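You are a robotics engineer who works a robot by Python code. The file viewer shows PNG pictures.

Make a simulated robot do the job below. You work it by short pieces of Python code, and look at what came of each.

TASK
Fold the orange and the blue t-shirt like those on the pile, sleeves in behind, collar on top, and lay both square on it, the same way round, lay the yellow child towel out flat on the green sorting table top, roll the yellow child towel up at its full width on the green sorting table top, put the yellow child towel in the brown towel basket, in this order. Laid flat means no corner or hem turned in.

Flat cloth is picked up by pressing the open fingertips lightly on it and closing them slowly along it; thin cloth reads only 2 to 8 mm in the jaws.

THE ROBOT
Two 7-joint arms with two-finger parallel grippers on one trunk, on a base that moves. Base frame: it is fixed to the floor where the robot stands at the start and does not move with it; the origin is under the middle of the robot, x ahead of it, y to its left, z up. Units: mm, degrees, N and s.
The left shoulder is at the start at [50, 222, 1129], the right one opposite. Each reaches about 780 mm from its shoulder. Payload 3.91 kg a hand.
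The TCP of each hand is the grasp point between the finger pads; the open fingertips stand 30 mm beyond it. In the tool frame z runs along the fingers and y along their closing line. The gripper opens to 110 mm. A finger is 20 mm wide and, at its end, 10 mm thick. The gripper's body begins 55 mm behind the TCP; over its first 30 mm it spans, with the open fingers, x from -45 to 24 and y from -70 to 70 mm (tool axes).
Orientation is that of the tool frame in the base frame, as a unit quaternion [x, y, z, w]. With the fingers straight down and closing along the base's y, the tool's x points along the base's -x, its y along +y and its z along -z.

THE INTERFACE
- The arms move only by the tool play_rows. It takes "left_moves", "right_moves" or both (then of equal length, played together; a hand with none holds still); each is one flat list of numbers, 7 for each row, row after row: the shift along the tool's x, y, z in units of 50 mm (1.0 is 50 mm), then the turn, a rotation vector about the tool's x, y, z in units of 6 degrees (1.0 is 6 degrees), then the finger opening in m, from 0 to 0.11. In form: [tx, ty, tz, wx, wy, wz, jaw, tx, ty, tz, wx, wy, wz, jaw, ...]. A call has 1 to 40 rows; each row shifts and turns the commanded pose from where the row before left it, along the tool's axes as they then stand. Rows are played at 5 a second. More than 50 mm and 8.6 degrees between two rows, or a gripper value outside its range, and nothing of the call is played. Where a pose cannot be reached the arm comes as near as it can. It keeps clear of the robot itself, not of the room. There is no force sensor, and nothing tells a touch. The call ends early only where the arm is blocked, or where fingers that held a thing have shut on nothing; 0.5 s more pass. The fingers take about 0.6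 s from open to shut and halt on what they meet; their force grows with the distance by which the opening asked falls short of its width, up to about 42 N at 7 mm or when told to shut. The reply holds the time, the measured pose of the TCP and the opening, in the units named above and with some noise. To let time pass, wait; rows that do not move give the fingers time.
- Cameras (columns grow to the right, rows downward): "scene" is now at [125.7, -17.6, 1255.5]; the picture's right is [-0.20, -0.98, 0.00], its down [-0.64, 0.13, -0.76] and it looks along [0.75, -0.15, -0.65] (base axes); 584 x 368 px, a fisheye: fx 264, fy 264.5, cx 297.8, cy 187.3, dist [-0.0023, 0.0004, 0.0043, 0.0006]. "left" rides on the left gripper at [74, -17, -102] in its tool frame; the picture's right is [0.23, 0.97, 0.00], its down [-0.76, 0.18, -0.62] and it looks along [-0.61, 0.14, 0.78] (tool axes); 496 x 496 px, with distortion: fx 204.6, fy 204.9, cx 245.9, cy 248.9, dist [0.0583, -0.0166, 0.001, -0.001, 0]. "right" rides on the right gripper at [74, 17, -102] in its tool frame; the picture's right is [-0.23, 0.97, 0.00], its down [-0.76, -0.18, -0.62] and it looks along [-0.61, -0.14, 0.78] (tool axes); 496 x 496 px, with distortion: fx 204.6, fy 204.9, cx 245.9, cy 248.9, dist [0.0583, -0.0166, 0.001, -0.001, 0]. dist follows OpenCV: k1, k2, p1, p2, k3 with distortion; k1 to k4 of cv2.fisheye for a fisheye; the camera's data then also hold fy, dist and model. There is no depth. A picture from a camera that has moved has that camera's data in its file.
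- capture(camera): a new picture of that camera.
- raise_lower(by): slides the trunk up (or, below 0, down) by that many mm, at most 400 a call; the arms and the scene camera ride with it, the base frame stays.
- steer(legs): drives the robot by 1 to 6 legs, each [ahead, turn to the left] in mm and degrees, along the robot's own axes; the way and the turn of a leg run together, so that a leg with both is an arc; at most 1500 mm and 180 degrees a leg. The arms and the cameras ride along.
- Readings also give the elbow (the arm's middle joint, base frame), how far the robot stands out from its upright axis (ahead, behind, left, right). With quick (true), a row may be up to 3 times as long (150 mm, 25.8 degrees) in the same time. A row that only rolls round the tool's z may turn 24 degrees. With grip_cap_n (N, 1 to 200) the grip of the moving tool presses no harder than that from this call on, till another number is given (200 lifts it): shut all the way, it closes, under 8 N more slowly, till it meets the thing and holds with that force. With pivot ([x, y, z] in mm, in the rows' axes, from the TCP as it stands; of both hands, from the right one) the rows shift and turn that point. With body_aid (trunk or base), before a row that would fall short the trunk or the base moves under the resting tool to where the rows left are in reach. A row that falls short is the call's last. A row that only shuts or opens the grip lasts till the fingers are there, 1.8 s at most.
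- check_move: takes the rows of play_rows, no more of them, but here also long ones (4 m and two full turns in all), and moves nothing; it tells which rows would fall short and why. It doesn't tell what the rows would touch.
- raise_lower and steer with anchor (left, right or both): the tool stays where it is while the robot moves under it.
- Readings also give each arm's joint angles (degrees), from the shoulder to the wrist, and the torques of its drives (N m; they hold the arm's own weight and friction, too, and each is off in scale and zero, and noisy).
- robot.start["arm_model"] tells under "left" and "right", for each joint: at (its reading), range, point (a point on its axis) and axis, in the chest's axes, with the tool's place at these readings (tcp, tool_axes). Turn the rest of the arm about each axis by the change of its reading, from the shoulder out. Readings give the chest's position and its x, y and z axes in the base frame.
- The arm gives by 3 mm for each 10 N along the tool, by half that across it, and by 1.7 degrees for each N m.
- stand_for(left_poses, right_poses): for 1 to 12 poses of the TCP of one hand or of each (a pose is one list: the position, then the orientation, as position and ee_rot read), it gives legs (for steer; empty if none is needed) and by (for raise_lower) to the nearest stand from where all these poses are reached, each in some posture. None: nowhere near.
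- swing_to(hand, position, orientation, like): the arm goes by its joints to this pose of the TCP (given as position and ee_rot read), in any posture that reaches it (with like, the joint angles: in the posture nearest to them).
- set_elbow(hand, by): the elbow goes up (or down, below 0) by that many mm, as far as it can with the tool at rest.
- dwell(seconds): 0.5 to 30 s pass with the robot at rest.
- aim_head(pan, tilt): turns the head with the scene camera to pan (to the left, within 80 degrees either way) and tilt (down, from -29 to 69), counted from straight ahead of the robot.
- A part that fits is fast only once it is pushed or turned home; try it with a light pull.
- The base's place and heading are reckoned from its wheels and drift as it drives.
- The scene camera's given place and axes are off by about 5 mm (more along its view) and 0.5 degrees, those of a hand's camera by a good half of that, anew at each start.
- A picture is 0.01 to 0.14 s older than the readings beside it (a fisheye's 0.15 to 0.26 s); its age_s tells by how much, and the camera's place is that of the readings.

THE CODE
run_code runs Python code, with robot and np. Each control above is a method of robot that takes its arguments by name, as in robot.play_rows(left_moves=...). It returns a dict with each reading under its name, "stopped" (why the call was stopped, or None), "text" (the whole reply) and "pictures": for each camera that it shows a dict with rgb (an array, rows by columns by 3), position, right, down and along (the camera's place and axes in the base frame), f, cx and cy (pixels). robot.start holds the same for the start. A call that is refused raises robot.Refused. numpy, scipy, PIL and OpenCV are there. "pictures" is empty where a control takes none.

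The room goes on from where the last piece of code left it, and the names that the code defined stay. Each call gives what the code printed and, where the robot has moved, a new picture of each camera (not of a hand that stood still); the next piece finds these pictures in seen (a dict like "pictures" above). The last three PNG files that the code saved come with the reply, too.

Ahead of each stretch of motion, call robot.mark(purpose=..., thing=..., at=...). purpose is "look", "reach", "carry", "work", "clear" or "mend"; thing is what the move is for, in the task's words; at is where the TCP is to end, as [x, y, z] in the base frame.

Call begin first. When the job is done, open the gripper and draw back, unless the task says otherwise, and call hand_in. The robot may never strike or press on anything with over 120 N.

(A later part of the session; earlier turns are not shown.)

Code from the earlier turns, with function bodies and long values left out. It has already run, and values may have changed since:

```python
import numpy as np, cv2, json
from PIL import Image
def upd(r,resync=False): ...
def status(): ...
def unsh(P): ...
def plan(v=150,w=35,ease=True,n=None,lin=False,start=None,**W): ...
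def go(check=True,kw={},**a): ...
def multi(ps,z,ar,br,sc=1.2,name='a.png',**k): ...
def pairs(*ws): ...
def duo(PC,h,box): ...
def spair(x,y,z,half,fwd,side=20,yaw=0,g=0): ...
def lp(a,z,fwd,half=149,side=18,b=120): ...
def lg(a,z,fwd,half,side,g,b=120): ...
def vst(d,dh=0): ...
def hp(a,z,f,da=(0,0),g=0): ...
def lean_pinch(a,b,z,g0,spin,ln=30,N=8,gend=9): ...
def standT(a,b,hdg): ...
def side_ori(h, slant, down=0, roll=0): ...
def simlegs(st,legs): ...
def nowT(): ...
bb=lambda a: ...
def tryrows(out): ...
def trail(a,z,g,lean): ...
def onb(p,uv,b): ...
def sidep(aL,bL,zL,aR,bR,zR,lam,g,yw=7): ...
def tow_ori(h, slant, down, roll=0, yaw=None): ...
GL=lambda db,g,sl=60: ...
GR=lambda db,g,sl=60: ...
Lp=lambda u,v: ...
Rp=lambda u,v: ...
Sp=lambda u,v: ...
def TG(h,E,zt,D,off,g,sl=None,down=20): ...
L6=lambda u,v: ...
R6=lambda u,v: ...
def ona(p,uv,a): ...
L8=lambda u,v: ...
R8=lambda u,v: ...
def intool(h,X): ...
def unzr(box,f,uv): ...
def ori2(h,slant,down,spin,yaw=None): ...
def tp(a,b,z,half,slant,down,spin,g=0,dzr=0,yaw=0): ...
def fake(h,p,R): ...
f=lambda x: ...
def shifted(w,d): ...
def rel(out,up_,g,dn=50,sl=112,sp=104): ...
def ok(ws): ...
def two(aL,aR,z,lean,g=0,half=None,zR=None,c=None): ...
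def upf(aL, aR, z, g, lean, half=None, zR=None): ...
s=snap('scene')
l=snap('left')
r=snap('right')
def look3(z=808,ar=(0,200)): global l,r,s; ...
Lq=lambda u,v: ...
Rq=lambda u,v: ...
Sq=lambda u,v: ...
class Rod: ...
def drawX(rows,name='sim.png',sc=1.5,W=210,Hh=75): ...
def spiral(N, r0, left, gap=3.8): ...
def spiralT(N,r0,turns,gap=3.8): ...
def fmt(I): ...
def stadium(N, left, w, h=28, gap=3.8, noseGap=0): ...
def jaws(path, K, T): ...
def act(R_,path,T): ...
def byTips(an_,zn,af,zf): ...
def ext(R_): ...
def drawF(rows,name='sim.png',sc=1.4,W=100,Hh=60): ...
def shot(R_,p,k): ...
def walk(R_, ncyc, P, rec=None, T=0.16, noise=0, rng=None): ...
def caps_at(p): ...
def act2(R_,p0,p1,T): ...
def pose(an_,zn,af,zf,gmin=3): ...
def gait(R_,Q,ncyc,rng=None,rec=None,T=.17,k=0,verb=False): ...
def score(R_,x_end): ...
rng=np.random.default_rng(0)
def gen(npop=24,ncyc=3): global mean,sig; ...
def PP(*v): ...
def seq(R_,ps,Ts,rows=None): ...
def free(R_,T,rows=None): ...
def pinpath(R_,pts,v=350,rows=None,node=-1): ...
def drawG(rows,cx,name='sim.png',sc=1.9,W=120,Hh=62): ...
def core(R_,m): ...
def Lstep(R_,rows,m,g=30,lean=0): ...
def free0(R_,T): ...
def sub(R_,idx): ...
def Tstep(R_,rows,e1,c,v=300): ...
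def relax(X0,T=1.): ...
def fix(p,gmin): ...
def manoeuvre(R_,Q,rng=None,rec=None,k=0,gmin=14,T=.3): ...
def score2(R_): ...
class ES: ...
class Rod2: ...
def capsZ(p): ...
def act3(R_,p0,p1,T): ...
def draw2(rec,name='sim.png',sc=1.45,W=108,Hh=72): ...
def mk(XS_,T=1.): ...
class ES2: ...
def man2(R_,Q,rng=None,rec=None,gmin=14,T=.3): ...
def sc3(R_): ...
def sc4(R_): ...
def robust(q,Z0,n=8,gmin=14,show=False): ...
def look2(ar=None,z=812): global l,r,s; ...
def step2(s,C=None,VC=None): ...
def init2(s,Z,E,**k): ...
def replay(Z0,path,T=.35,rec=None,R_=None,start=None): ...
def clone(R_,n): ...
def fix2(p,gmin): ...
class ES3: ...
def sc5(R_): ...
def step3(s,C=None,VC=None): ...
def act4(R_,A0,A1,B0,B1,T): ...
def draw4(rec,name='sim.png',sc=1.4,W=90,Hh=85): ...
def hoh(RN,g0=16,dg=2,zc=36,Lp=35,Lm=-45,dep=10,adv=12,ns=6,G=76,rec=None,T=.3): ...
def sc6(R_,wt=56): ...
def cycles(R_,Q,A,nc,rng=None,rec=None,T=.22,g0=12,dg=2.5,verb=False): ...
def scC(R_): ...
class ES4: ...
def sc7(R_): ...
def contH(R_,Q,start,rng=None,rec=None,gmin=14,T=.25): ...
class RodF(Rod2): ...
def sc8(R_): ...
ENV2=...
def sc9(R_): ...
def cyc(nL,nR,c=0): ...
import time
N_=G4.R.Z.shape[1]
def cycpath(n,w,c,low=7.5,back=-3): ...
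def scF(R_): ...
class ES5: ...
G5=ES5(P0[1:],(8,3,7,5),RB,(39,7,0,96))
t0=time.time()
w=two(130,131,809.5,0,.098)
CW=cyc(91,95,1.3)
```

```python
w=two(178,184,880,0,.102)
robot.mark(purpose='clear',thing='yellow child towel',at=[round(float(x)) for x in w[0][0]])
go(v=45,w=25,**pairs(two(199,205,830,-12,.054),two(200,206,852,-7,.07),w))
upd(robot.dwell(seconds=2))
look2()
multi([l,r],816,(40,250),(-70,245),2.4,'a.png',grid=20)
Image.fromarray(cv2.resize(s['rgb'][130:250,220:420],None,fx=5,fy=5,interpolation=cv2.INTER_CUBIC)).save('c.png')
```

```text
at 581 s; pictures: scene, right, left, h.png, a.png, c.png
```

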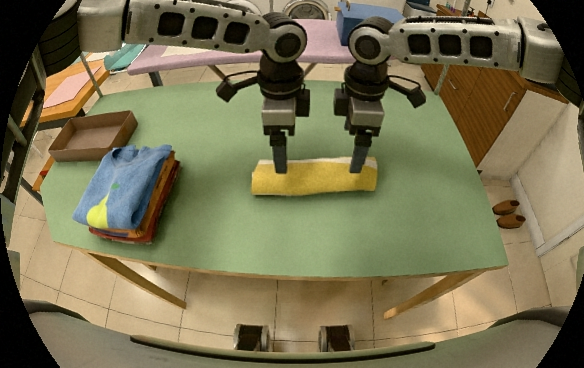

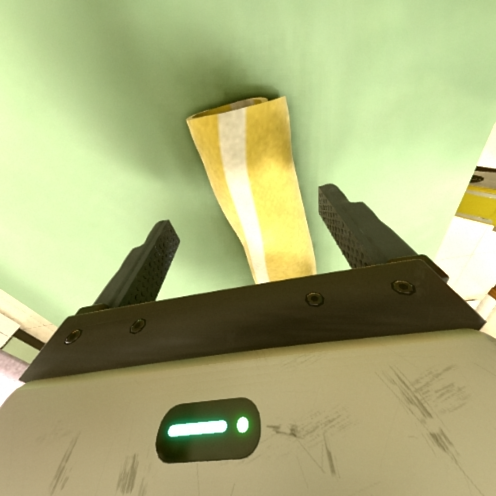

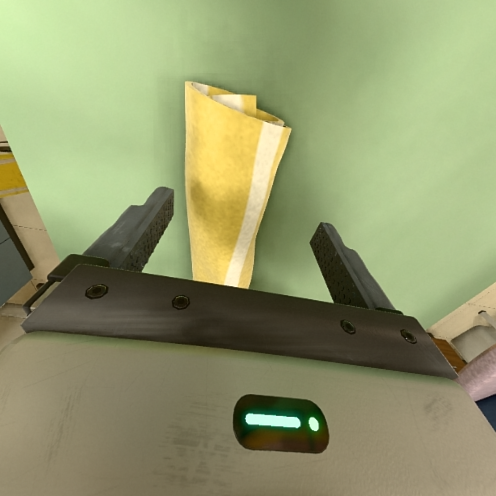

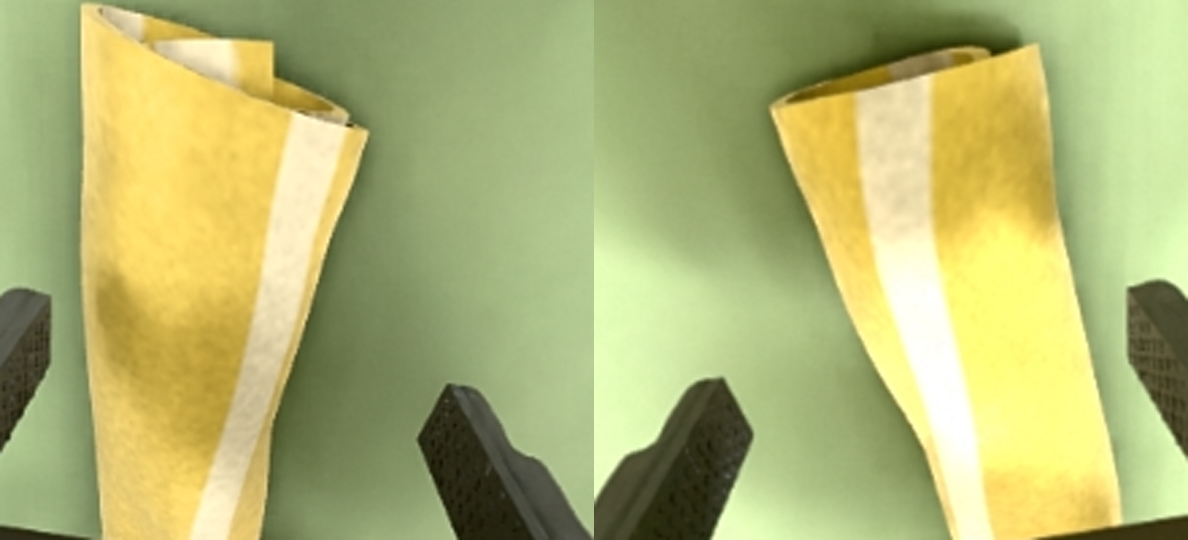

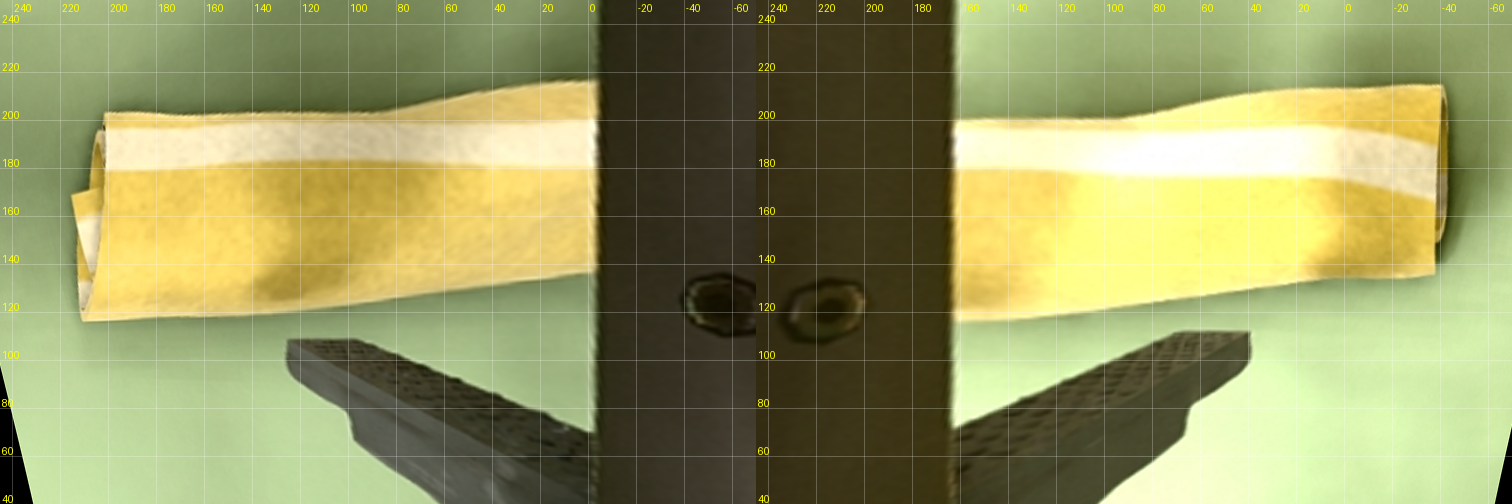

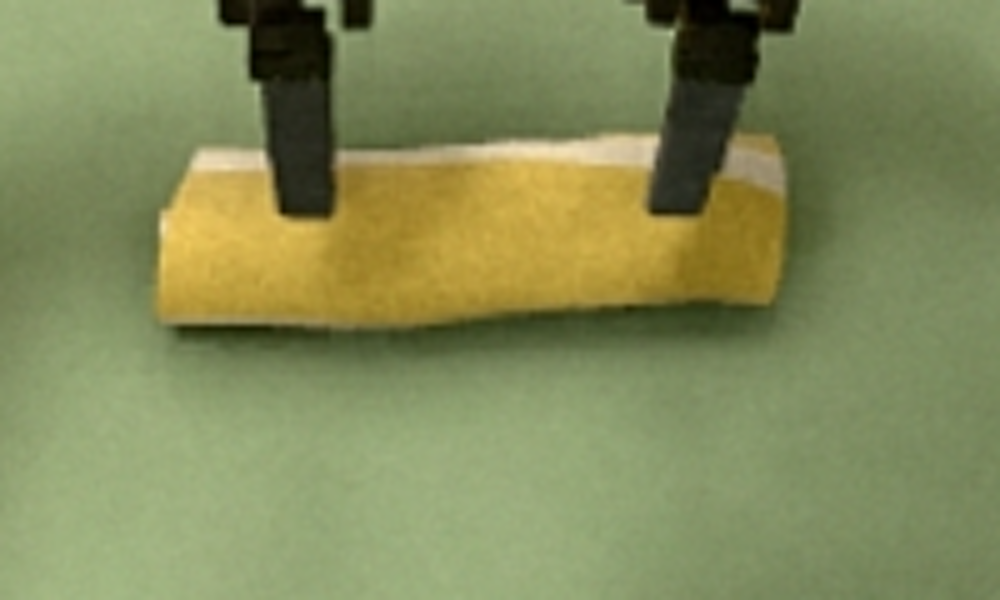

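```python
multi([s,l,r],830,(90,250),(-70,245),1.9,'a.png',grid=20)
print([np.round(unsh(p['position']),1) for p in (s,l,r)])
Image.fromarray(np.hstack([cv2.resize(l['rgb'][65:165,170:310],None,fx=5,fy=5,interpolation=cv2.INTER_CUBIC),cv2.resize(r['rgb'][75:175,170:310],None,fx=5,fy=5,interpolation=cv2.INTER_CUBIC)])).save('b.png')
```

```text
[array([-170.7,  115.1, 1238.8]), array([ 158.8,  222.1, 1013.7]), array([ 165.4,  -52.3, 1011.5])]
at 581 s; pictures: a.png, b.png
```

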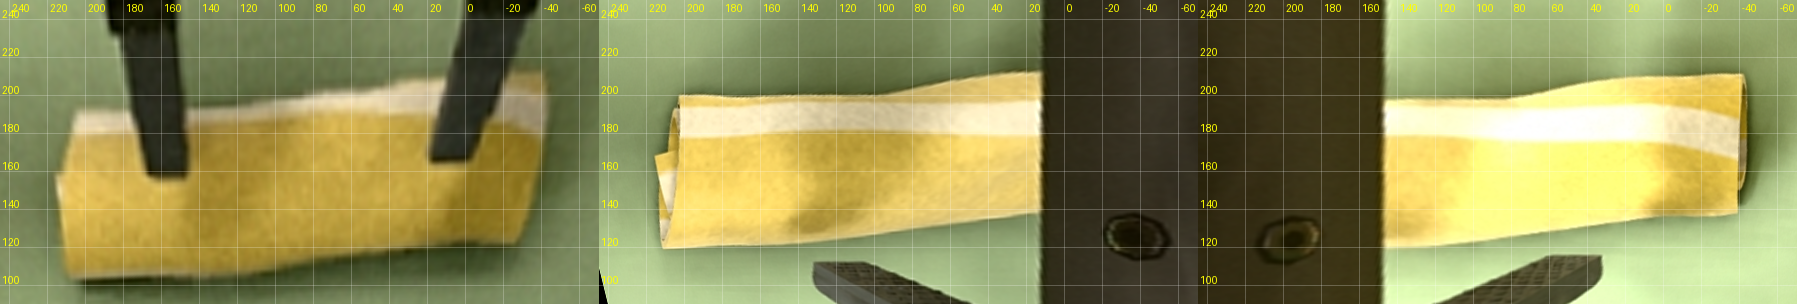

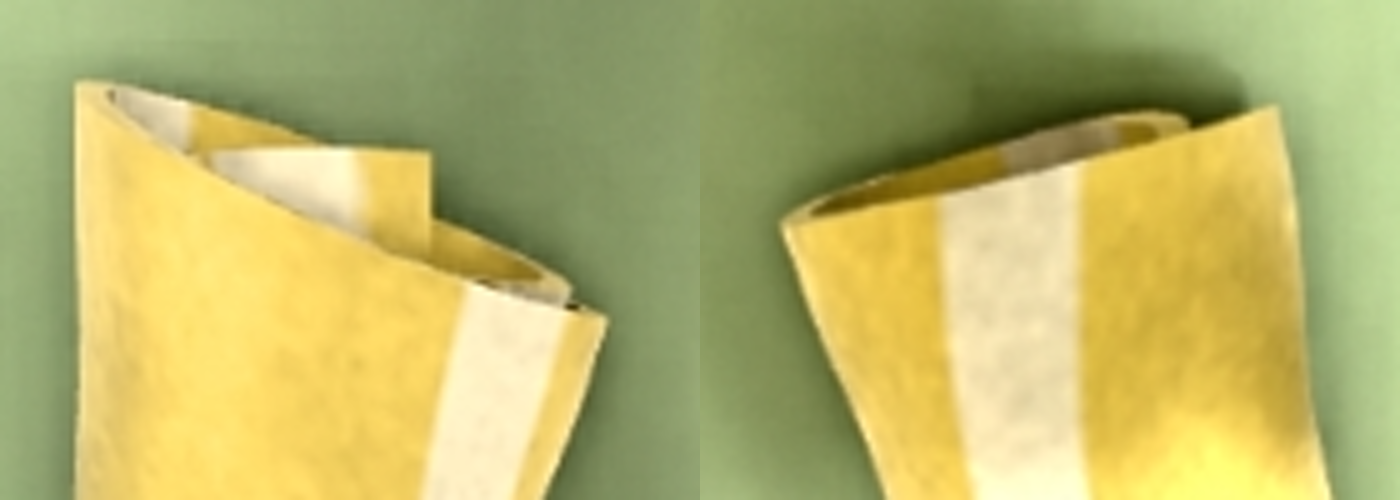

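```python
XS_=[stadium(N_,30,80,34),stadium(N_,45,74,36),stadium(N_,30,82,34,noseGap=4),stadium(N_,42,76,36,noseGap=6)]
Zs=mk(XS_,.8)
RB=Rod2(np.tile(Zs,(2,1)),np.r_[ENV2,ENV2[::-1]]);RB.run(.2)
def ext2(R_):
    Z=R_.Z[1::2];hi=Z.imag>R_.t*1.2+3;n=np.where(hi,Z.real,1e3).min(1)-1.8;f=np.where(hi,Z.real,-1e3).max(1)+1.8;return n,f-n
def multi_cyc(R_,nc,W,rec=None,T=.25,verb=True):
    K=R_.K//2;upv=np.array([0,1,0,0])[:,None]
    for c in range(nc):
        n,w=ext2(R_);w=np.minimum(w,90);o=np.ones(K)
        cur=np.array([n+w/2,7*o,0*o,w+18]);act3(R_,cur+45*upv,cur,T)
        for a,z,L,g in W:
            p=np.array([n+a,z*o,L*o,g*o]);act3(R_,cur,p,T);cur=p
        act3(R_,cur,cur+40*upv,T);R_.run(.5)
        if rec is not None: rec.append((R_.X,None))
        if verb: print(c,R_.txt())
W_=[(-3,7.5,4,58),(11,27.5,26,43),(40,29,-33,24),(64,23,-29,29),(105,22.5,-14,45),(130,21,-4,56)]
R_=clone(RB,1);rec=[(R_.X,None)];multi_cyc(R_,7,W_,rec);draw4(rec,'sim.png',sc=1.2,W=125,Hh=60)
```

```text
2.57/82x30/47 2.56/74x33/62 2.56/83x31/45 2.56/76x35/62
0 2.60/93x32/1 2.59/88x32/1 2.60/83x33/2 2.63/87x34/1 2.60/87x34/1 2.63/81x34/1 2.56/83x32/2 2.64/92x32/1
1 2.52/63x35/119 2.57/129x32/84 2.58/62x37/108 1.51/183x27/81 2.01/61x35/178 2.53/60x36/120 2.56/122x31/76 2.53/142x33/86
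2 3.01/61x39/75 1.55/110x23/169 2.66/63x39/90 1.50/216x31/112 2.04/67x34/162 3.03/59x40/77 2.49/86x36/26 2.59/119x33/76
3 3.21/83x37/1 1.00/134x20/147 3.00/67x40/58 1.00/231x20/127 2.39/65x39/129 3.65/58x42/18 2.68/72x37/21 2.70/70x36/18
4 3.13/120x34/80 1.01/139x22/134 2.69/82x37/1 1.00/233x20/129 2.56/67x35/95 2.50/49x36/180 2.55/89x29/56 3.09/108x32/29
5 3.02/52x38/121 1.55/139x24/105 2.37/59x37/153 1.00/235x20/132 3.02/68x38/22 2.13/50x34/203 2.02/128x28/45 1.51/174x22/1
6 3.10/54x39/103 1.50/140x23/68 2.72/60x41/101 1.04/250x20/146 2.60/130x36/89 2.00/51x35/221 2.01/66x32/168 1.54/156x24/7
at 581 s; pictures: sim.png
```

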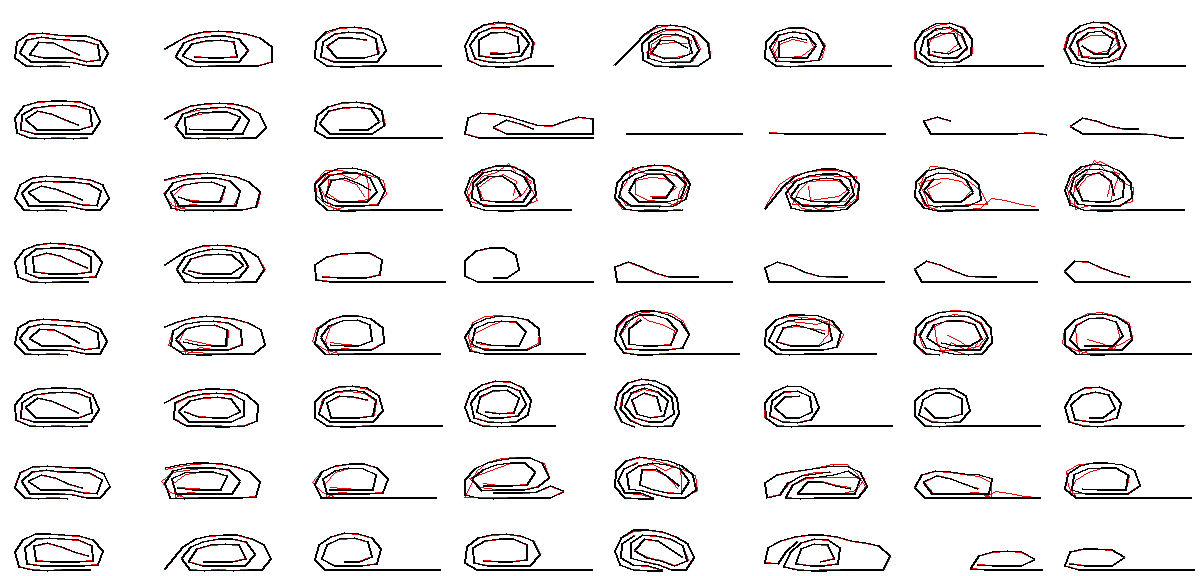

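```python
ENV8=np.array([[6000,.3,.2,.5,1.5,.1,2],[8500,.5,.2,1.,1.5,.1,2],[7500,.6,.2,.5,1.2,.1,2],[7000,.3,.2,.8,2,.1,2.5],
               [9000,.3,.2,.5,1.5,.1,2],[5500,.5,.2,1.,1.5,.1,2],[6500,.6,.2,.5,1.2,.1,2],[8000,.4,.2,.8,2,.1,2.5]])
XS_=[stadium(N_,28,80,36),stadium(N_,45,74,38,noseGap=6),stadium(N_,30,80,36,noseGap=4),stadium(N_,42,76,36,noseGap=8)]*2
Z=np.repeat(np.array([x[:,0]+1j*x[:,1] for x in XS_]),2,0);E8=ENV8
RB=Rod2(Z,E8).run(1.); print(RB.txt())
def seqc(R_,Q,nc,rng=None,rec=None,T=.22,verb=False,gmin=14):
    K=R_.K//2;W0=Q.reshape(K,nc,-1,4).transpose(1,2,3,0);upv=np.array([0,1,0,0])[:,None];o=np.ones(K)
    for c in range(nc):
        n,w=ext2(R_);w=np.minimum(w,92);e=rng.normal(0,2,K) if rng else 0;ez=rng.normal(0,.8,K) if rng else 0
        cur=np.array([n+w/2+e,6*o,0*o,w+16]);act3(R_,cur+45*upv,cur,T*.8)
        for p in W0[c]:
            p=p.copy();p[0]=p[0]+n+w/2+e;p[1]=p[1]+ez;p=fix2(p,gmin);act3(R_,cur,p,T);cur=p
            if rec is not None: rec.append((R_.X,caps_at(p)))
        act3(R_,cur,cur+45*upv,T*.8);R_.run(.5)
        if rec is not None: rec.append((R_.X,None))
        if verb: print(c,R_.txt())
def scG(R_):
    n,w=ext2(R_);tu,wig=R_.turns();rem=R_.Z[1::2,-1].real-n
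    return np.nan_to_num(tu-.6*wig-.035*np.clip(w-60,0,50)-.004*np.maximum(0,rem-60),nan=-2)
class ES6:
    def __init__(s,mean,sig,R_,nc,sc): s.mean=np.array(mean,float).ravel();s.sig=np.tile(np.array(sig,float),len(s.mean)//4);s.R=R_;s.nc=nc;s.sc=sc
    def gen(s,npop=18):
        Q=s.mean+s.sig*rng.normal(size=(npop,len(s.mean)));Q[0]=s.mean;m=s.R.K//2
        R_=clone(s.R,npop);seqc(R_,np.repeat(Q,m,0),s.nc,rng)
        S=s.sc(R_).reshape(npop,-1);J=S.mean(1)*.8+S.min(1)*.2;o=np.argsort(-J)[:5];wt=np.log(5.5)-np.log(np.arange(1,6));wt/=wt.sum()
        d=Q[o]-s.mean;s.mean=s.mean+wt@d;s.sig=np.sqrt(.9*s.sig**2+.1*(wt@d**2));print('%.2f/%.2f'%(J[0],J[o[0]]),end=' ')
    def show(s,q=None,name='sim.png',R_=None):
        q=s.mean if q is None else np.ravel(q).astype(float);R_=clone(R_ or s.R,1);m=R_.K//2;rec=[];print()
        seqc(R_,np.tile(q,(m,1)),s.nc,None,rec,T=.3,verb=True);print(s.sc(R_).round(2));draw4(rec,name,sc=1.15,W=108,Hh=68)
        print(np.array([fix2(p[:,None],14)[:,0] for p in q.reshape(-1,4)]).round(0).astype(int).tolist());return R_
c0=[(-20,8,8,58),(-20,26,28,36),(5,28,-38,22),(25,23,-32,28),(50,23,-20,48)]
G6=ES6(c0+c0,(7,3,7,5),RB,2,scG);t0=time.time();G6.show();print(time.time()-t0)
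```

```text
2.57/82x30/47 2.59/74x36/72 2.57/80x32/47 2.58/76x34/72 2.51/78x35/47 2.53/77x31/72 2.56/80x31/47 2.59/75x35/71
0 2.53/112x32/1 2.47/73x38/96 2.55/110x35/1 2.54/77x32/83 2.11/121x30/1 3.00/74x36/48 2.59/105x33/1 2.51/75x36/86
1 2.02/149x27/80 2.03/76x35/120 2.58/86x34/1 2.39/81x37/94 1.99/131x32/49 3.06/79x34/34 2.98/80x37/16 2.01/81x32/120
[0.1 1.2 1.7 1.5 0.1 2.3 2.3 1. ]
[[-20, 8, 8, 58], [-20, 26, 28, 36], [5, 28, -38, 22], [25, 23, -32, 28], [50, 23, -20, 48], [-20, 8, 8, 58], [-20, 26, 28, 36], [5, 28, -38, 22], [25, 23, -32, 28], [50, 23, -20, 48]]
2.406858444213867
at 581 s; pictures: sim.png
```

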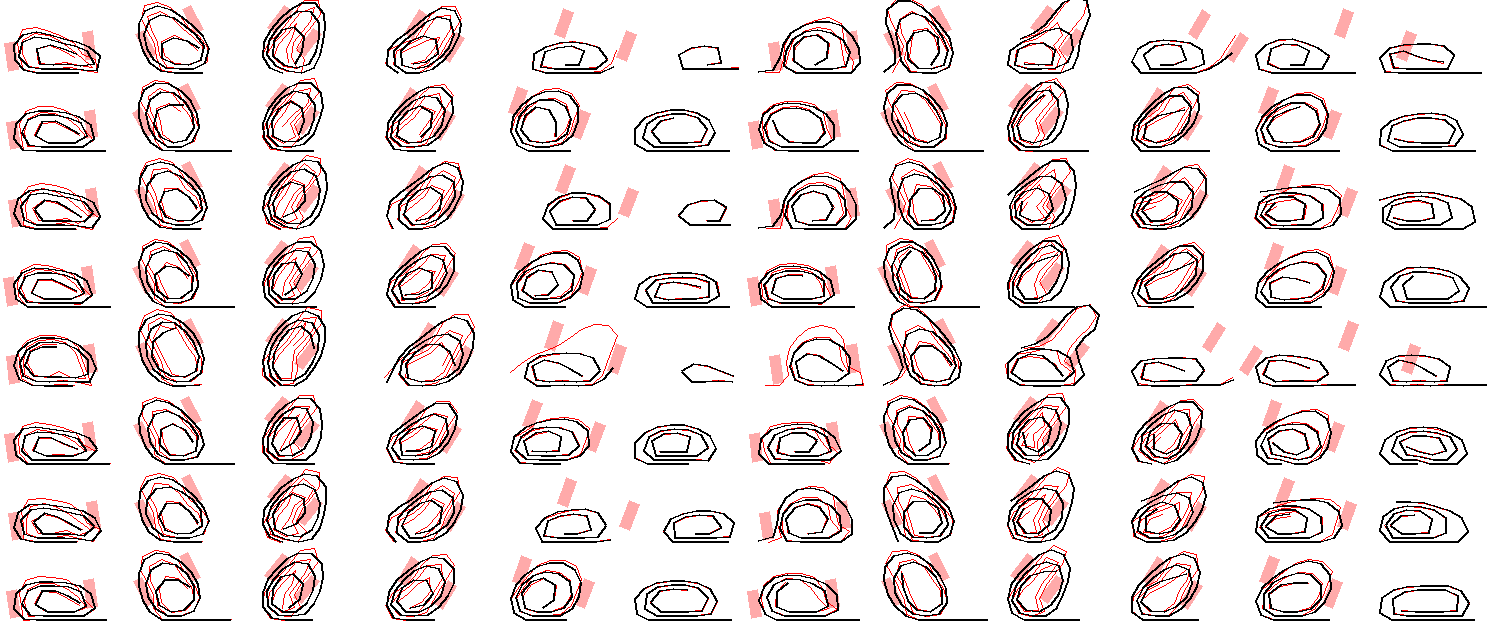

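```python
c1=[(-42,8,4,58),(-28,27.5,26,43),(1,29,-33,24),(25,23,-29,29),(85,22,-8,52)]
G6=ES6(c1+c1+c1,(7,3,6,5),RB,3,scG)
t0=time.time()
while time.time()-t0<280: G6.gen()
G6.show();
```

```text
1.44/1.76 1.82/1.82 1.47/1.65 1.69/2.16 1.85/1.93 1.31/2.07 1.84/2.11 1.80/1.89 2.25/2.35 2.25/2.25 2.26/2.26 1.75/2.36 2.26/2.33 1.93/2.52 2.31/2.31 2.38/2.38 1.79/2.51 2.24/2.24 2.24/2.32 
0 2.64/98x33/1 3.00/71x40/56 2.65/92x34/1 3.02/71x39/17 2.64/93x36/1 2.57/79x32/96 2.63/93x34/1 3.09/77x38/23
1 2.00/59x32/202 2.94/89x40/8 2.58/59x37/136 2.96/87x37/46 2.42/59x41/146 3.00/87x35/30 2.93/59x39/112 2.54/53x38/146
2 2.48/56x36/160 2.74/56x41/125 3.00/58x40/99 3.09/78x39/76 2.49/60x40/126 2.64/135x36/90 3.01/59x39/91 2.54/82x37/101
[2.1 2.5 2.8 2.4 2.2 0.8 2.9 1.6]
[[-32, 7, 4, 41], [-41, 27, 16, 52], [2, 32, -31, 20], [37, 16, -16, 16], [96, 25, -29, 46], [-43, 7, 2, 57], [-42, 28, 27, 40], [10, 24, -35, 14], [15, 14, -10, 18], [119, 24, -17, 42], [-36, 8, 9, 52], [-23, 31, 24, 55], [12, 26, -25, 25], [20, 22, -24, 15], [109, 32, -9, 51]]
at 581 s; pictures: none, as the robot has not moved
```

```python
XS_=[stadium(N_,26,82,36,noseGap=15),stadium(N_,45,76,38,noseGap=10),stadium(N_,30,82,36,noseGap=12),stadium(N_,40,78,36,noseGap=12)]*2
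Z=np.repeat(np.array([x[:,0]+1j*x[:,1] for x in XS_]),2,0)
RB=Rod2(Z,ENV8).run(1.);print(RB.txt())
def scH(R_):
    n,w,h=R_.ext();tu,wig=R_.turns();rem=R_.Z[1::2,-1].real-n
    return np.nan_to_num(.4*tu-.5*wig-.05*np.clip(w-58,0,50)-.02*np.maximum(0,rem-w+3)-.02*np.maximum(0,35-rem),nan=-2)
print(scH(RB).round(2))
G7=ES6([(0,6,0,60),(0,8,0,40),(0,10,0,30),(0,10,0,60)],(7,4,9,8),RB,1,scH)
t0=time.time()
while time.time()-t0<200: G7.gen()
G7.show();
```

```text
3.06/82x35/23 2.59/77x36/71 2.59/80x36/49 2.58/79x34/77 3.06/78x39/24 2.56/79x30/77 2.46/80x33/48 2.54/78x36/82
[-0.2  0.1 -0.2 -0.1  0.  -0.1 -0.4 -0.2]
-0.15/-0.12 -0.11/-0.11 -0.68/-0.26 -0.25/-0.14 -0.15/-0.00 -0.13/-0.10 -0.05/-0.01 -0.01/-0.01 0.01/0.01 0.05/0.05 -0.02/-0.02 -0.06/-0.03 0.00/0.00 -0.04/-0.04 0.02/0.02 0.01/0.01 -0.00/0.02 0.03/0.03 0.00/0.02 0.01/0.03 0.01/0.03 0.08/0.09 0.01/0.01 0.08/0.08 -0.48/-0.03 0.02/0.02 0.03/0.04 0.08/0.08 0.06/0.06 0.05/0.05 0.02/0.03 0.00/0.03 0.03/0.06 0.06/0.06 0.04/0.07 0.06/0.06 0.02/0.02 0.03/0.08 0.00/0.05 0.03/0.10 0.03/0.09 0.04/0.14 0.01/0.04 0.01/0.07 
0 3.11/67x38/22 2.51/71x37/88 2.58/80x35/66 2.52/72x36/101 3.10/74x39/22 2.57/78x31/78 2.58/78x36/53 2.53/72x37/90
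[ 0.5 -0.1 -0.1 -0.3  0.2 -0.1 -0.1 -0.1]
[[-19, 8, 3, 42], [-1, 6, 6, 50], [0, 12, -8, 32], [9, 13, -6, 72]]
at 581 s; pictures: sim.png
```

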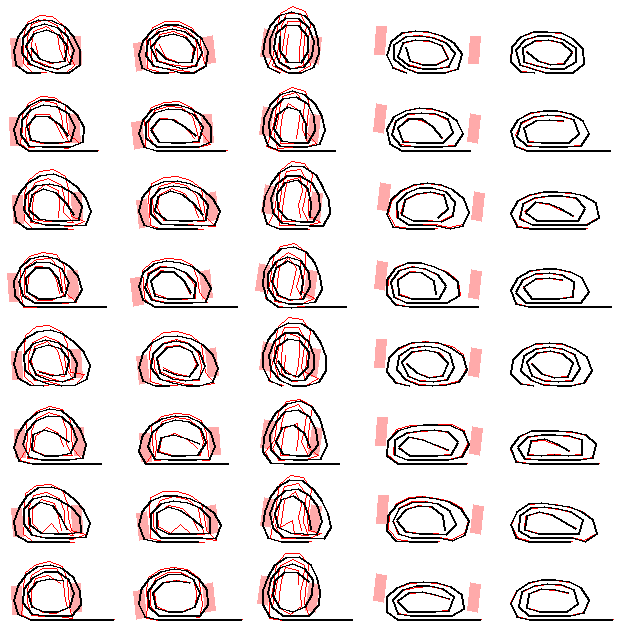

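```python
pool=[];Es=[]
for i in range(96):
    pool.append(stadium(N_,rng.uniform(15,48),rng.uniform(74,84),rng.uniform(34,40),gap=rng.uniform(3.8,5),noseGap=rng.uniform(3,16)))
    Es.append([rng.uniform(6000,9500),rng.uniform(.3,.65),.2,rng.uniform(.5,1),rng.uniform(1.2,2),.1,rng.uniform(2,2.5)])
Es=np.array(Es);Z=np.repeat(np.array([x[:,0]+1j*x[:,1] for x in pool]),2,0)
RP=Rod2(Z,Es).run(1.2);n_,w_,h_=RP.ext();tu_,wg_=RP.turns();rem_=RP.Z[1::2,-1].real-n_
okk=np.flatnonzero((w_>72)&(w_<83)&(rem_>36)&(rem_<70)&(h_>33)&(tu_>2.4))
print(len(okk),[ '%.2f/%dx%d/%d'%(tu_[i],w_[i],h_[i],rem_[i]) for i in okk])
def pick(R_,idx):
    ii=np.ravel([[2*i,2*i+1] for i in idx]);Q=Rod2(R_.Z[ii],R_.E[list(idx)]);Q.u=R_.u[:,ii].copy();Q.ut=R_.ut[ii].copy();return Q
o_=okk[np.argsort(rem_[okk])];idx=o_[np.linspace(0,len(o_)-1,8).round().astype(int)]
RB=pick(RP,idx);RB.run(.3);print(RB.txt(),scH(RB).round(2));draw4([(RB.X,None)],'sim.png',sc=2,W=110,Hh=48)
```

```text
27 ['2.55/80x33/45', '3.01/77x38/57', '3.11/80x38/36', '3.03/78x38/45', '3.01/75x38/59', '3.01/77x38/58', '3.00/75x41/69', '2.51/82x33/64', '3.04/72x38/37', '2.56/75x34/59', '2.58/81x33/67', '3.52/72x39/59', '2.57/82x36/67', '3.06/75x39/60', '3.10/77x40/38', '3.07/77x40/47', '2.56/79x35/44', '3.10/77x38/40', '2.54/81x36/68', '2.56/79x33/55', '3.02/76x39/54', '3.03/75x40/51', '2.95/75x39/68', '3.03/74x38/39', '3.09/76x38/47', '2.54/79x33/47', '3.42/72x42/57']
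3.11/80x38/36 3.10/77x38/40 3.03/78x38/45 3.03/75x40/51 3.01/77x38/57 2.56/75x34/59 2.58/82x33/68 2.99/74x41/71 [ 0.1  0.2  0.2  0.3  0.2  0.1 -0.2  0.4]
at 581 s; pictures: sim.png
```

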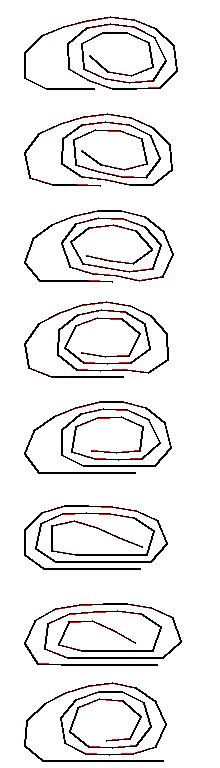

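```python
G8=ES6([(-12,6,3,58),(-16,8,5,42),(-16,16,15,30),(-30,14,20,30),(-28,12,5,45),(-25,12,0,78)],(7,4,8,7),RB,1,scH)
t0=time.time()
while time.time()-t0<240: G8.gen()
G8.show();
```

```text
-0.05/-0.05 -0.25/-0.06 -0.16/0.05 -0.24/0.07 0.06/0.06 -0.16/0.16 -0.17/0.21 0.03/0.38 0.21/0.26 0.40/0.40 0.30/0.47 0.31/0.39 0.31/0.54 0.29/0.36 0.30/0.42 0.40/0.44 0.48/0.49 0.33/0.52 0.47/0.47 0.52/0.58 0.41/0.47 0.35/0.47 0.35/0.51 0.39/0.39 0.36/0.43 0.31/0.46 0.57/0.57 0.35/0.53 0.39/0.51 0.32/0.50 0.36/0.49 0.44/0.48 0.38/0.57 0.46/0.59 0.47/0.48 0.51/0.56 0.49/0.56 0.52/0.53 0.55/0.55 0.45/0.53 0.62/0.62 0.53/0.55 0.52/0.60 0.52/0.59 
0 3.01/66x42/45 3.04/65x40/47 3.01/67x39/60 3.35/68x44/38 3.00/71x39/50 3.00/72x38/45 3.01/76x39/58 2.99/58x44/72
[0.8 0.8 0.8 0.8 0.5 0.4 0.3 0.8]
[[20, 15, -11, 52], [-29, 7, 3, 40], [-18, 18, -11, 14], [-48, 26, 35, 14], [-27, 28, 14, 52], [-18, 19, -14, 64]]
at 581 s; pictures: sim.png
```

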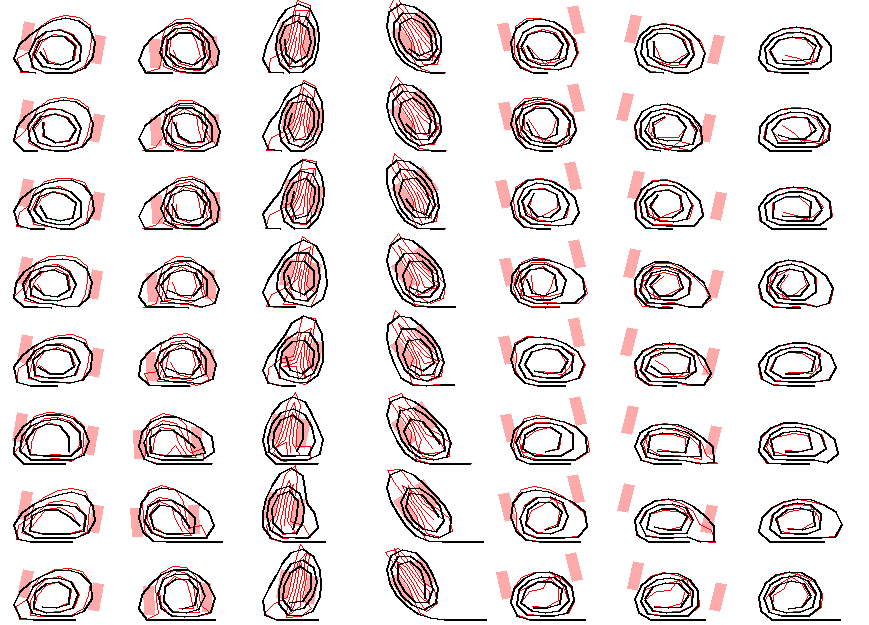

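```python
G8.sig=np.maximum(G8.sig,np.tile([4,2,4,4],6))
t0=time.time()
while time.time()-t0<270: G8.gen(22)
G8.show();
```

```text
-0.21/0.59 0.55/0.63 0.65/0.65 0.65/0.65 0.58/0.66 0.24/0.54 0.24/0.56 0.42/0.61 0.58/0.63 0.30/0.56 0.52/0.69 0.60/0.67 0.69/0.69 0.18/0.60 0.54/0.64 0.55/0.61 0.56/0.64 0.38/0.61 0.60/0.66 -0.13/0.62 -0.30/0.62 0.29/0.59 0.53/0.62 0.63/0.68 0.67/0.67 0.56/0.69 0.63/0.72 0.47/0.63 0.62/0.66 -0.30/0.74 0.73/0.73 0.65/0.69 0.65/0.67 0.54/0.65 0.54/0.64 0.49/0.76 0.63/0.64 
0 3.04/66x42/33 3.01/68x41/55 3.00/67x40/57 3.23/64x43/53 3.00/67x38/69 3.01/72x38/38 2.48/76x36/81 3.03/62x43/59
[ 0.7  0.7  0.7  1.   0.6  0.4 -0.1  1. ]
[[18, 20, -19, 51], [-19, 6, 7, 41], [1, 15, -2, 14], [-56, 23, 35, 14], [-31, 24, 1, 87], [-19, 19, -18, 51]]
at 581 s; pictures: sim.png
```

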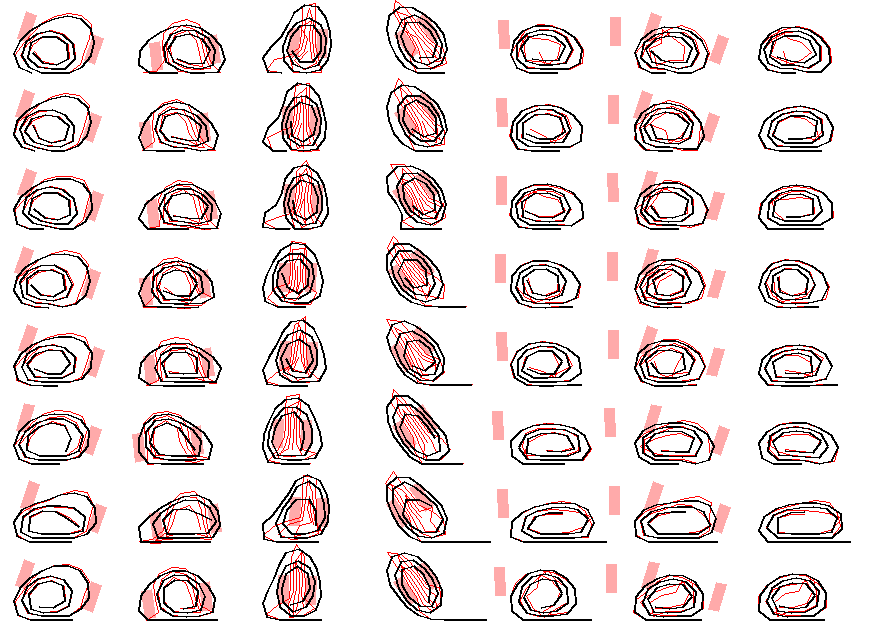

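```python
RA=pick(RP,okk);RA.run(.2)
def evalW(W,R0=RA,seed=1,show=None):
    R_=clone(R0,1);m=R_.K//2;rec=[] if show else None;seqc(R_,np.tile(np.ravel(W).astype(float),(m,1)),1,np.random.default_rng(seed),rec,T=.3,gmin=15)
    n,w,h=R_.ext();tu,wig=R_.turns();rem=R_.Z[1::2,-1].real-n;S=scH(R_)
    print('score %.2f min %.2f  w %.0f (%.0f-%.0f) h %.0f  rem %.0f (%.0f-%.0f) turns %.2f wig %.2f'%(S.mean(),S.min(),np.nanmedian(w),np.nanmin(w),np.nanmax(w),np.nanmedian(h),np.nanmedian(rem),np.nanmin(rem),np.nanmax(rem),np.nanmean(tu),np.nanmean(wig)))
print('start',scH(RA).mean())
evalW(G8.mean)
evalW([(14,18,-15,52),(-18,6,6,41),(-6,15,-2,15),(-50,24,33,15),(-30,24,5,80)])
evalW([(14,18,-15,52),(-18,6,6,41),(-6,15,-2,15),(-50,24,33,15),(-30,24,5,80),(-19,19,-16,55)])
evalW([(14,18,-15,52),(-18,6,6,41),(-6,15,-2,15),(-50,24,33,15),(-35,22,10,40),(-19,19,-12,62)])
evalW([(0,12,0,50),(-10,12,0,15),(-50,24,33,15),(-30,24,5,80)])
evalW([(0,12,0,50),(-10,12,0,15),(-50,24,33,15),(-35,22,10,40),(-19,19,-12,62)])
evalW([(8,18,-15,52),(0,16,-15,15),(-50,24,25,15),(-30,24,5,80)])
evalW([(8,18,-15,52),(0,16,-15,15),(-50,24,25,15),(-35,20,0,40),(-19,19,-12,62)])
```

```text
start 0.16603814
score 0.42 min -0.67  w 70 (58-86) h 40  rem 60 (2-91) turns 2.94 wig 0.01
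score 0.38 min -1.26  w 68 (60-85) h 40  rem 68 (35-118) turns 2.87 wig 0.01
score 0.50 min -1.23  w 68 (62-83) h 41  rem 61 (29-119) turns 2.95 wig 0.01
score 0.49 min -1.22  w 69 (63-81) h 40  rem 62 (22-123) turns 2.96 wig 0.02
score 0.24 min -0.89  w 73 (66-93) h 39  rem 66 (46-103) turns 2.85 wig 0.02
score 0.26 min -0.67  w 73 (66-84) h 40  rem 64 (27-108) turns 2.90 wig 0.02
score -0.00 min -0.96  w 76 (73-81) h 38  rem 74 (35-111) turns 2.73 wig 0.02
score 0.15 min -0.42  w 76 (70-86) h 39  rem 68 (29-95) turns 2.85 wig 0.02
at 581 s; pictures: none, as the robot has not moved
```

```python
cL,cR=160,172
def fm(a,z,L,g): return two(cL+a,cR+a,800+z,L,g/1000)
robot.mark(purpose='reach',thing='yellow child towel',at=[round(float(x)) for x in fm(0,10,-4,97)[0][0]])
go(v=70,w=25,**pairs(fm(1,50,-2,100),fm(0,12,-4,97)))
robot.mark(purpose='work',thing='yellow child towel',at=[round(float(x)) for x in fm(-19,19,-12,62)[0][0]])
go(v=35,w=22,lin=True,n=12,**pairs(fm(14,18,-15,52),fm(-18,7.5,5,41)))
look2()
multi([l,r],816,(60,270),(-70,245),2.4,'a.png',grid=20)
```

```text
at 586 s; pictures: scene, right, left, h.png, a.png
```

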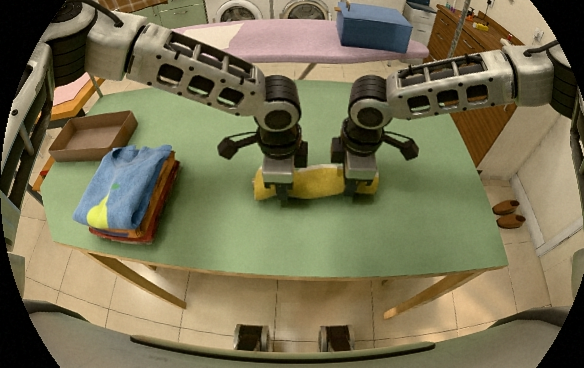

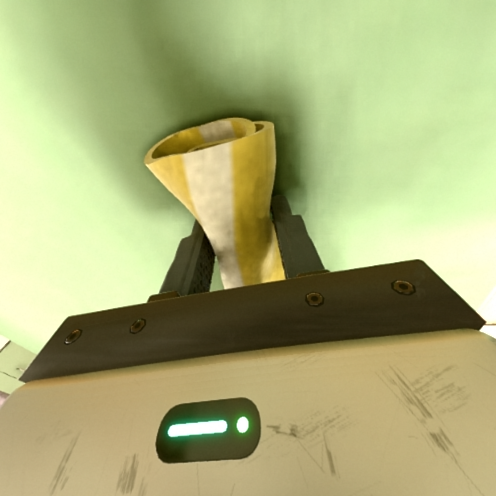

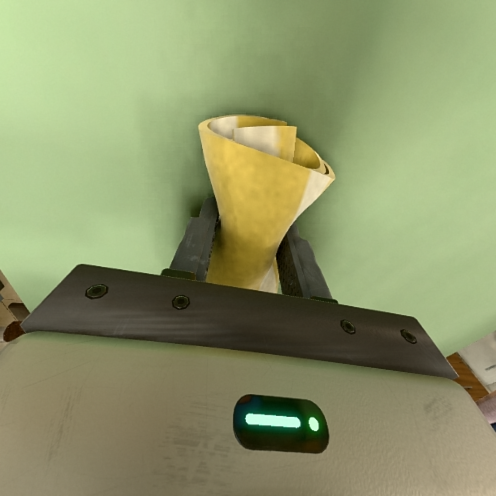

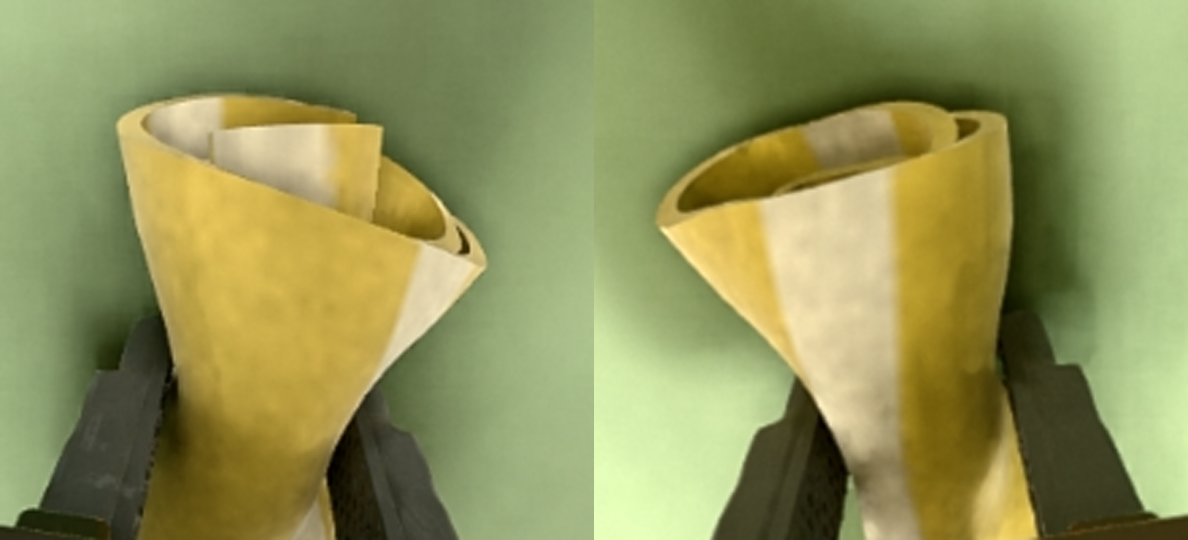

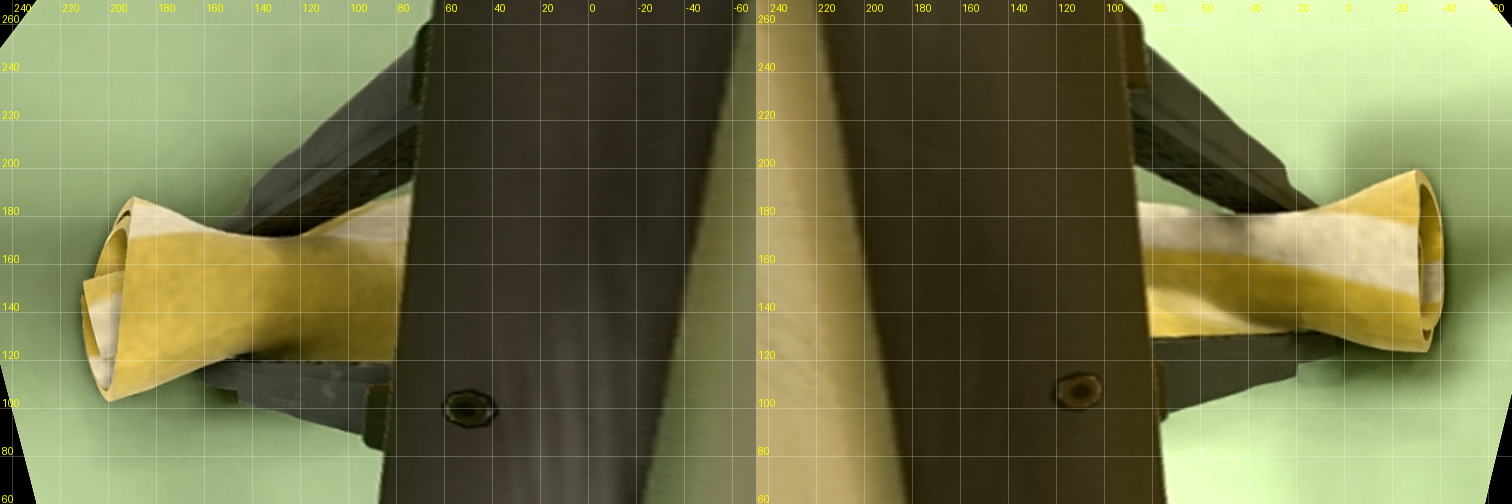

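```python
go(v=30,w=20,n=6,**pairs(fm(-8,15,-2,10)))
print(status())
go(v=40,w=25,**pairs(fm(-50,24,33,10)))
look2()
multi([l,r],816,(20,230),(-70,245),2.4,'a.png',grid=20)
```

```text
left [524.9, -145.7, 846.2] cmd [ 525.3 -145.3  845. ] gap 17.8 q [101.7, 8.9, -123.6, 88.1, 106.6, -59.7, -21.3] elb [451.0, 93.0, 1178.0] tq [12.73, 1.4, 5.28, -1.78, 0.02, -0.84, -0.08]
right [522.2, -275.0, 846.3] cmd [ 522.9 -275.8  845. ] gap 16.8 q [100.7, 25.6, -122.4, 96.0, 99.7, -62.2, -23.2] elb [388.0, -491.0, 1170.0] tq [12.28, 1.16, 4.66, -1.59, -0.32, -0.55, 0.02]
t 587.5 base [89.6, -133.8, -4.1] chest [90.7, -132.8, 1129.1] head [0.0, 53.9]
None
at 590 s; pictures: scene, right, left, h.png, a.png
```

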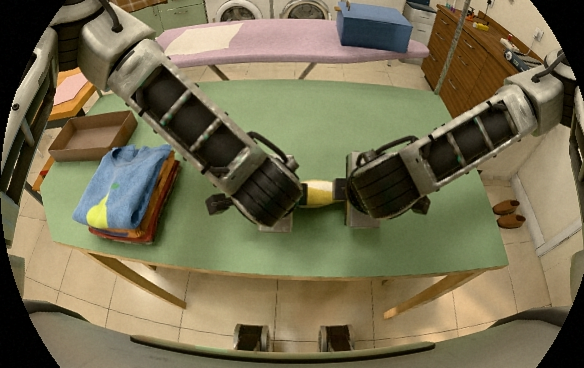

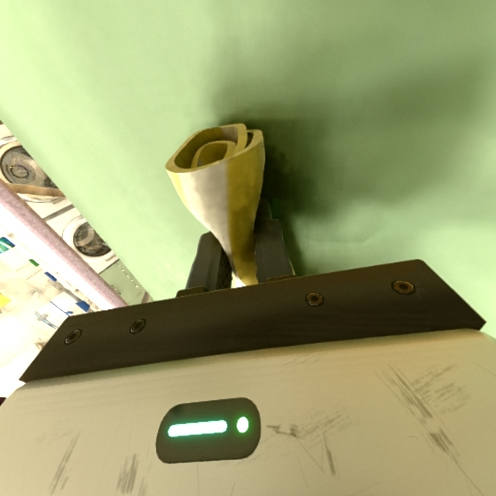

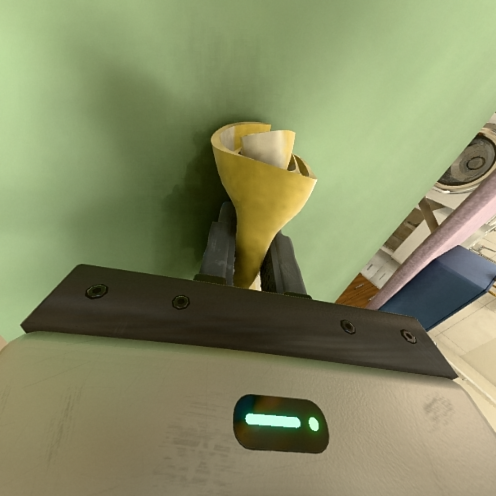

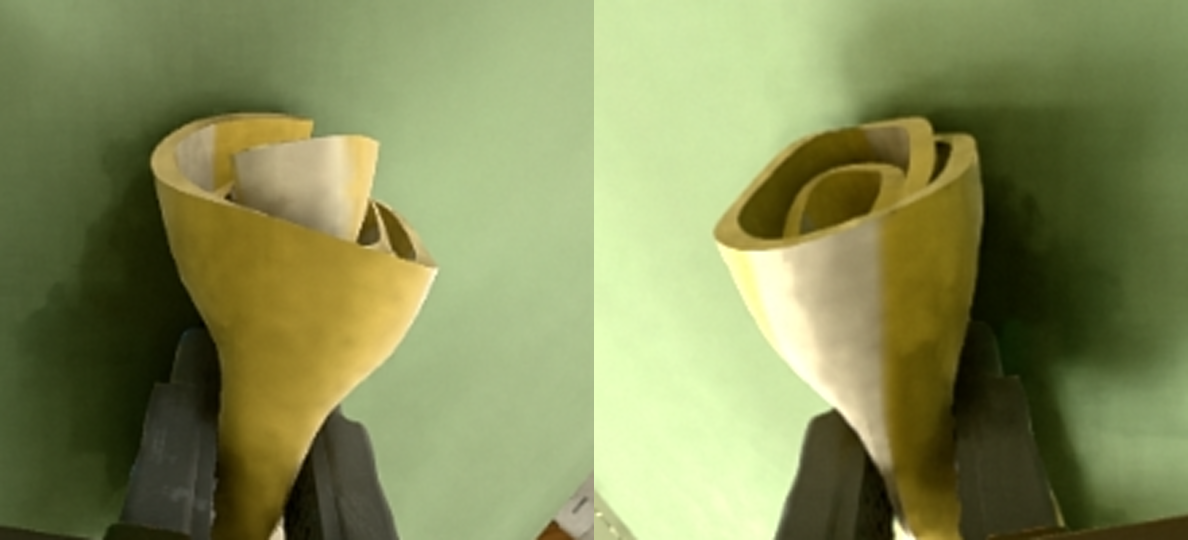

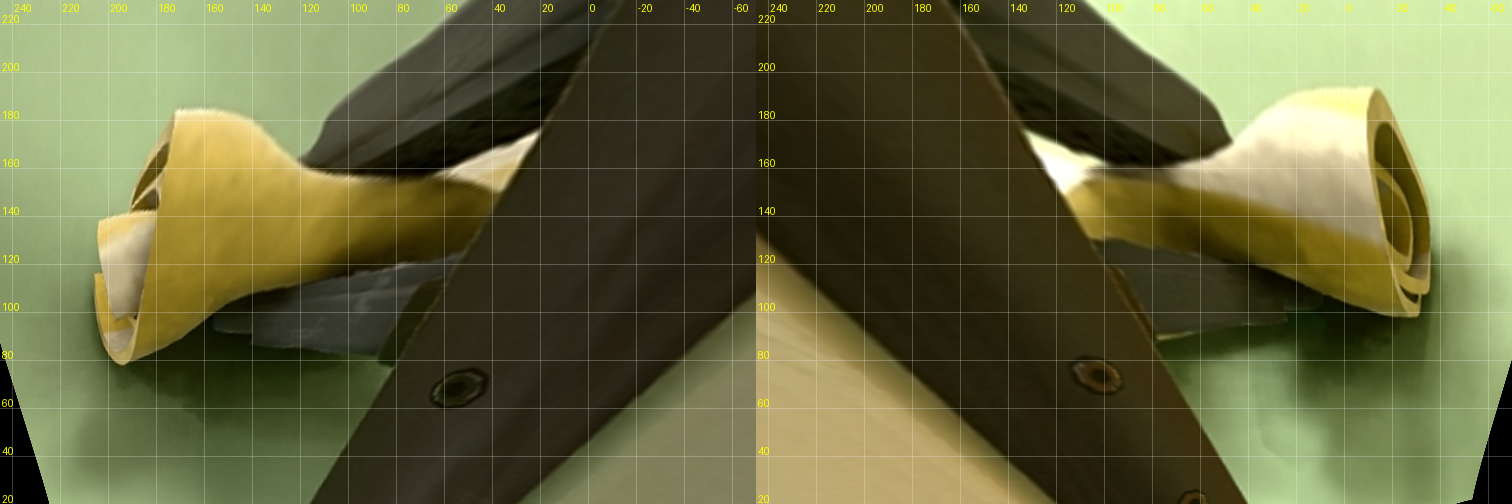

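```python
go(v=30,w=20,lin=True,n=10,**pairs(fm(-42,22,20,38),fm(-36,20,6,62)))
look2()
multi([l,r],816,(20,230),(-70,245),2.4,'a.png',grid=20)
```

```text
at 593 s; pictures: scene, right, left, h.png, a.png
```

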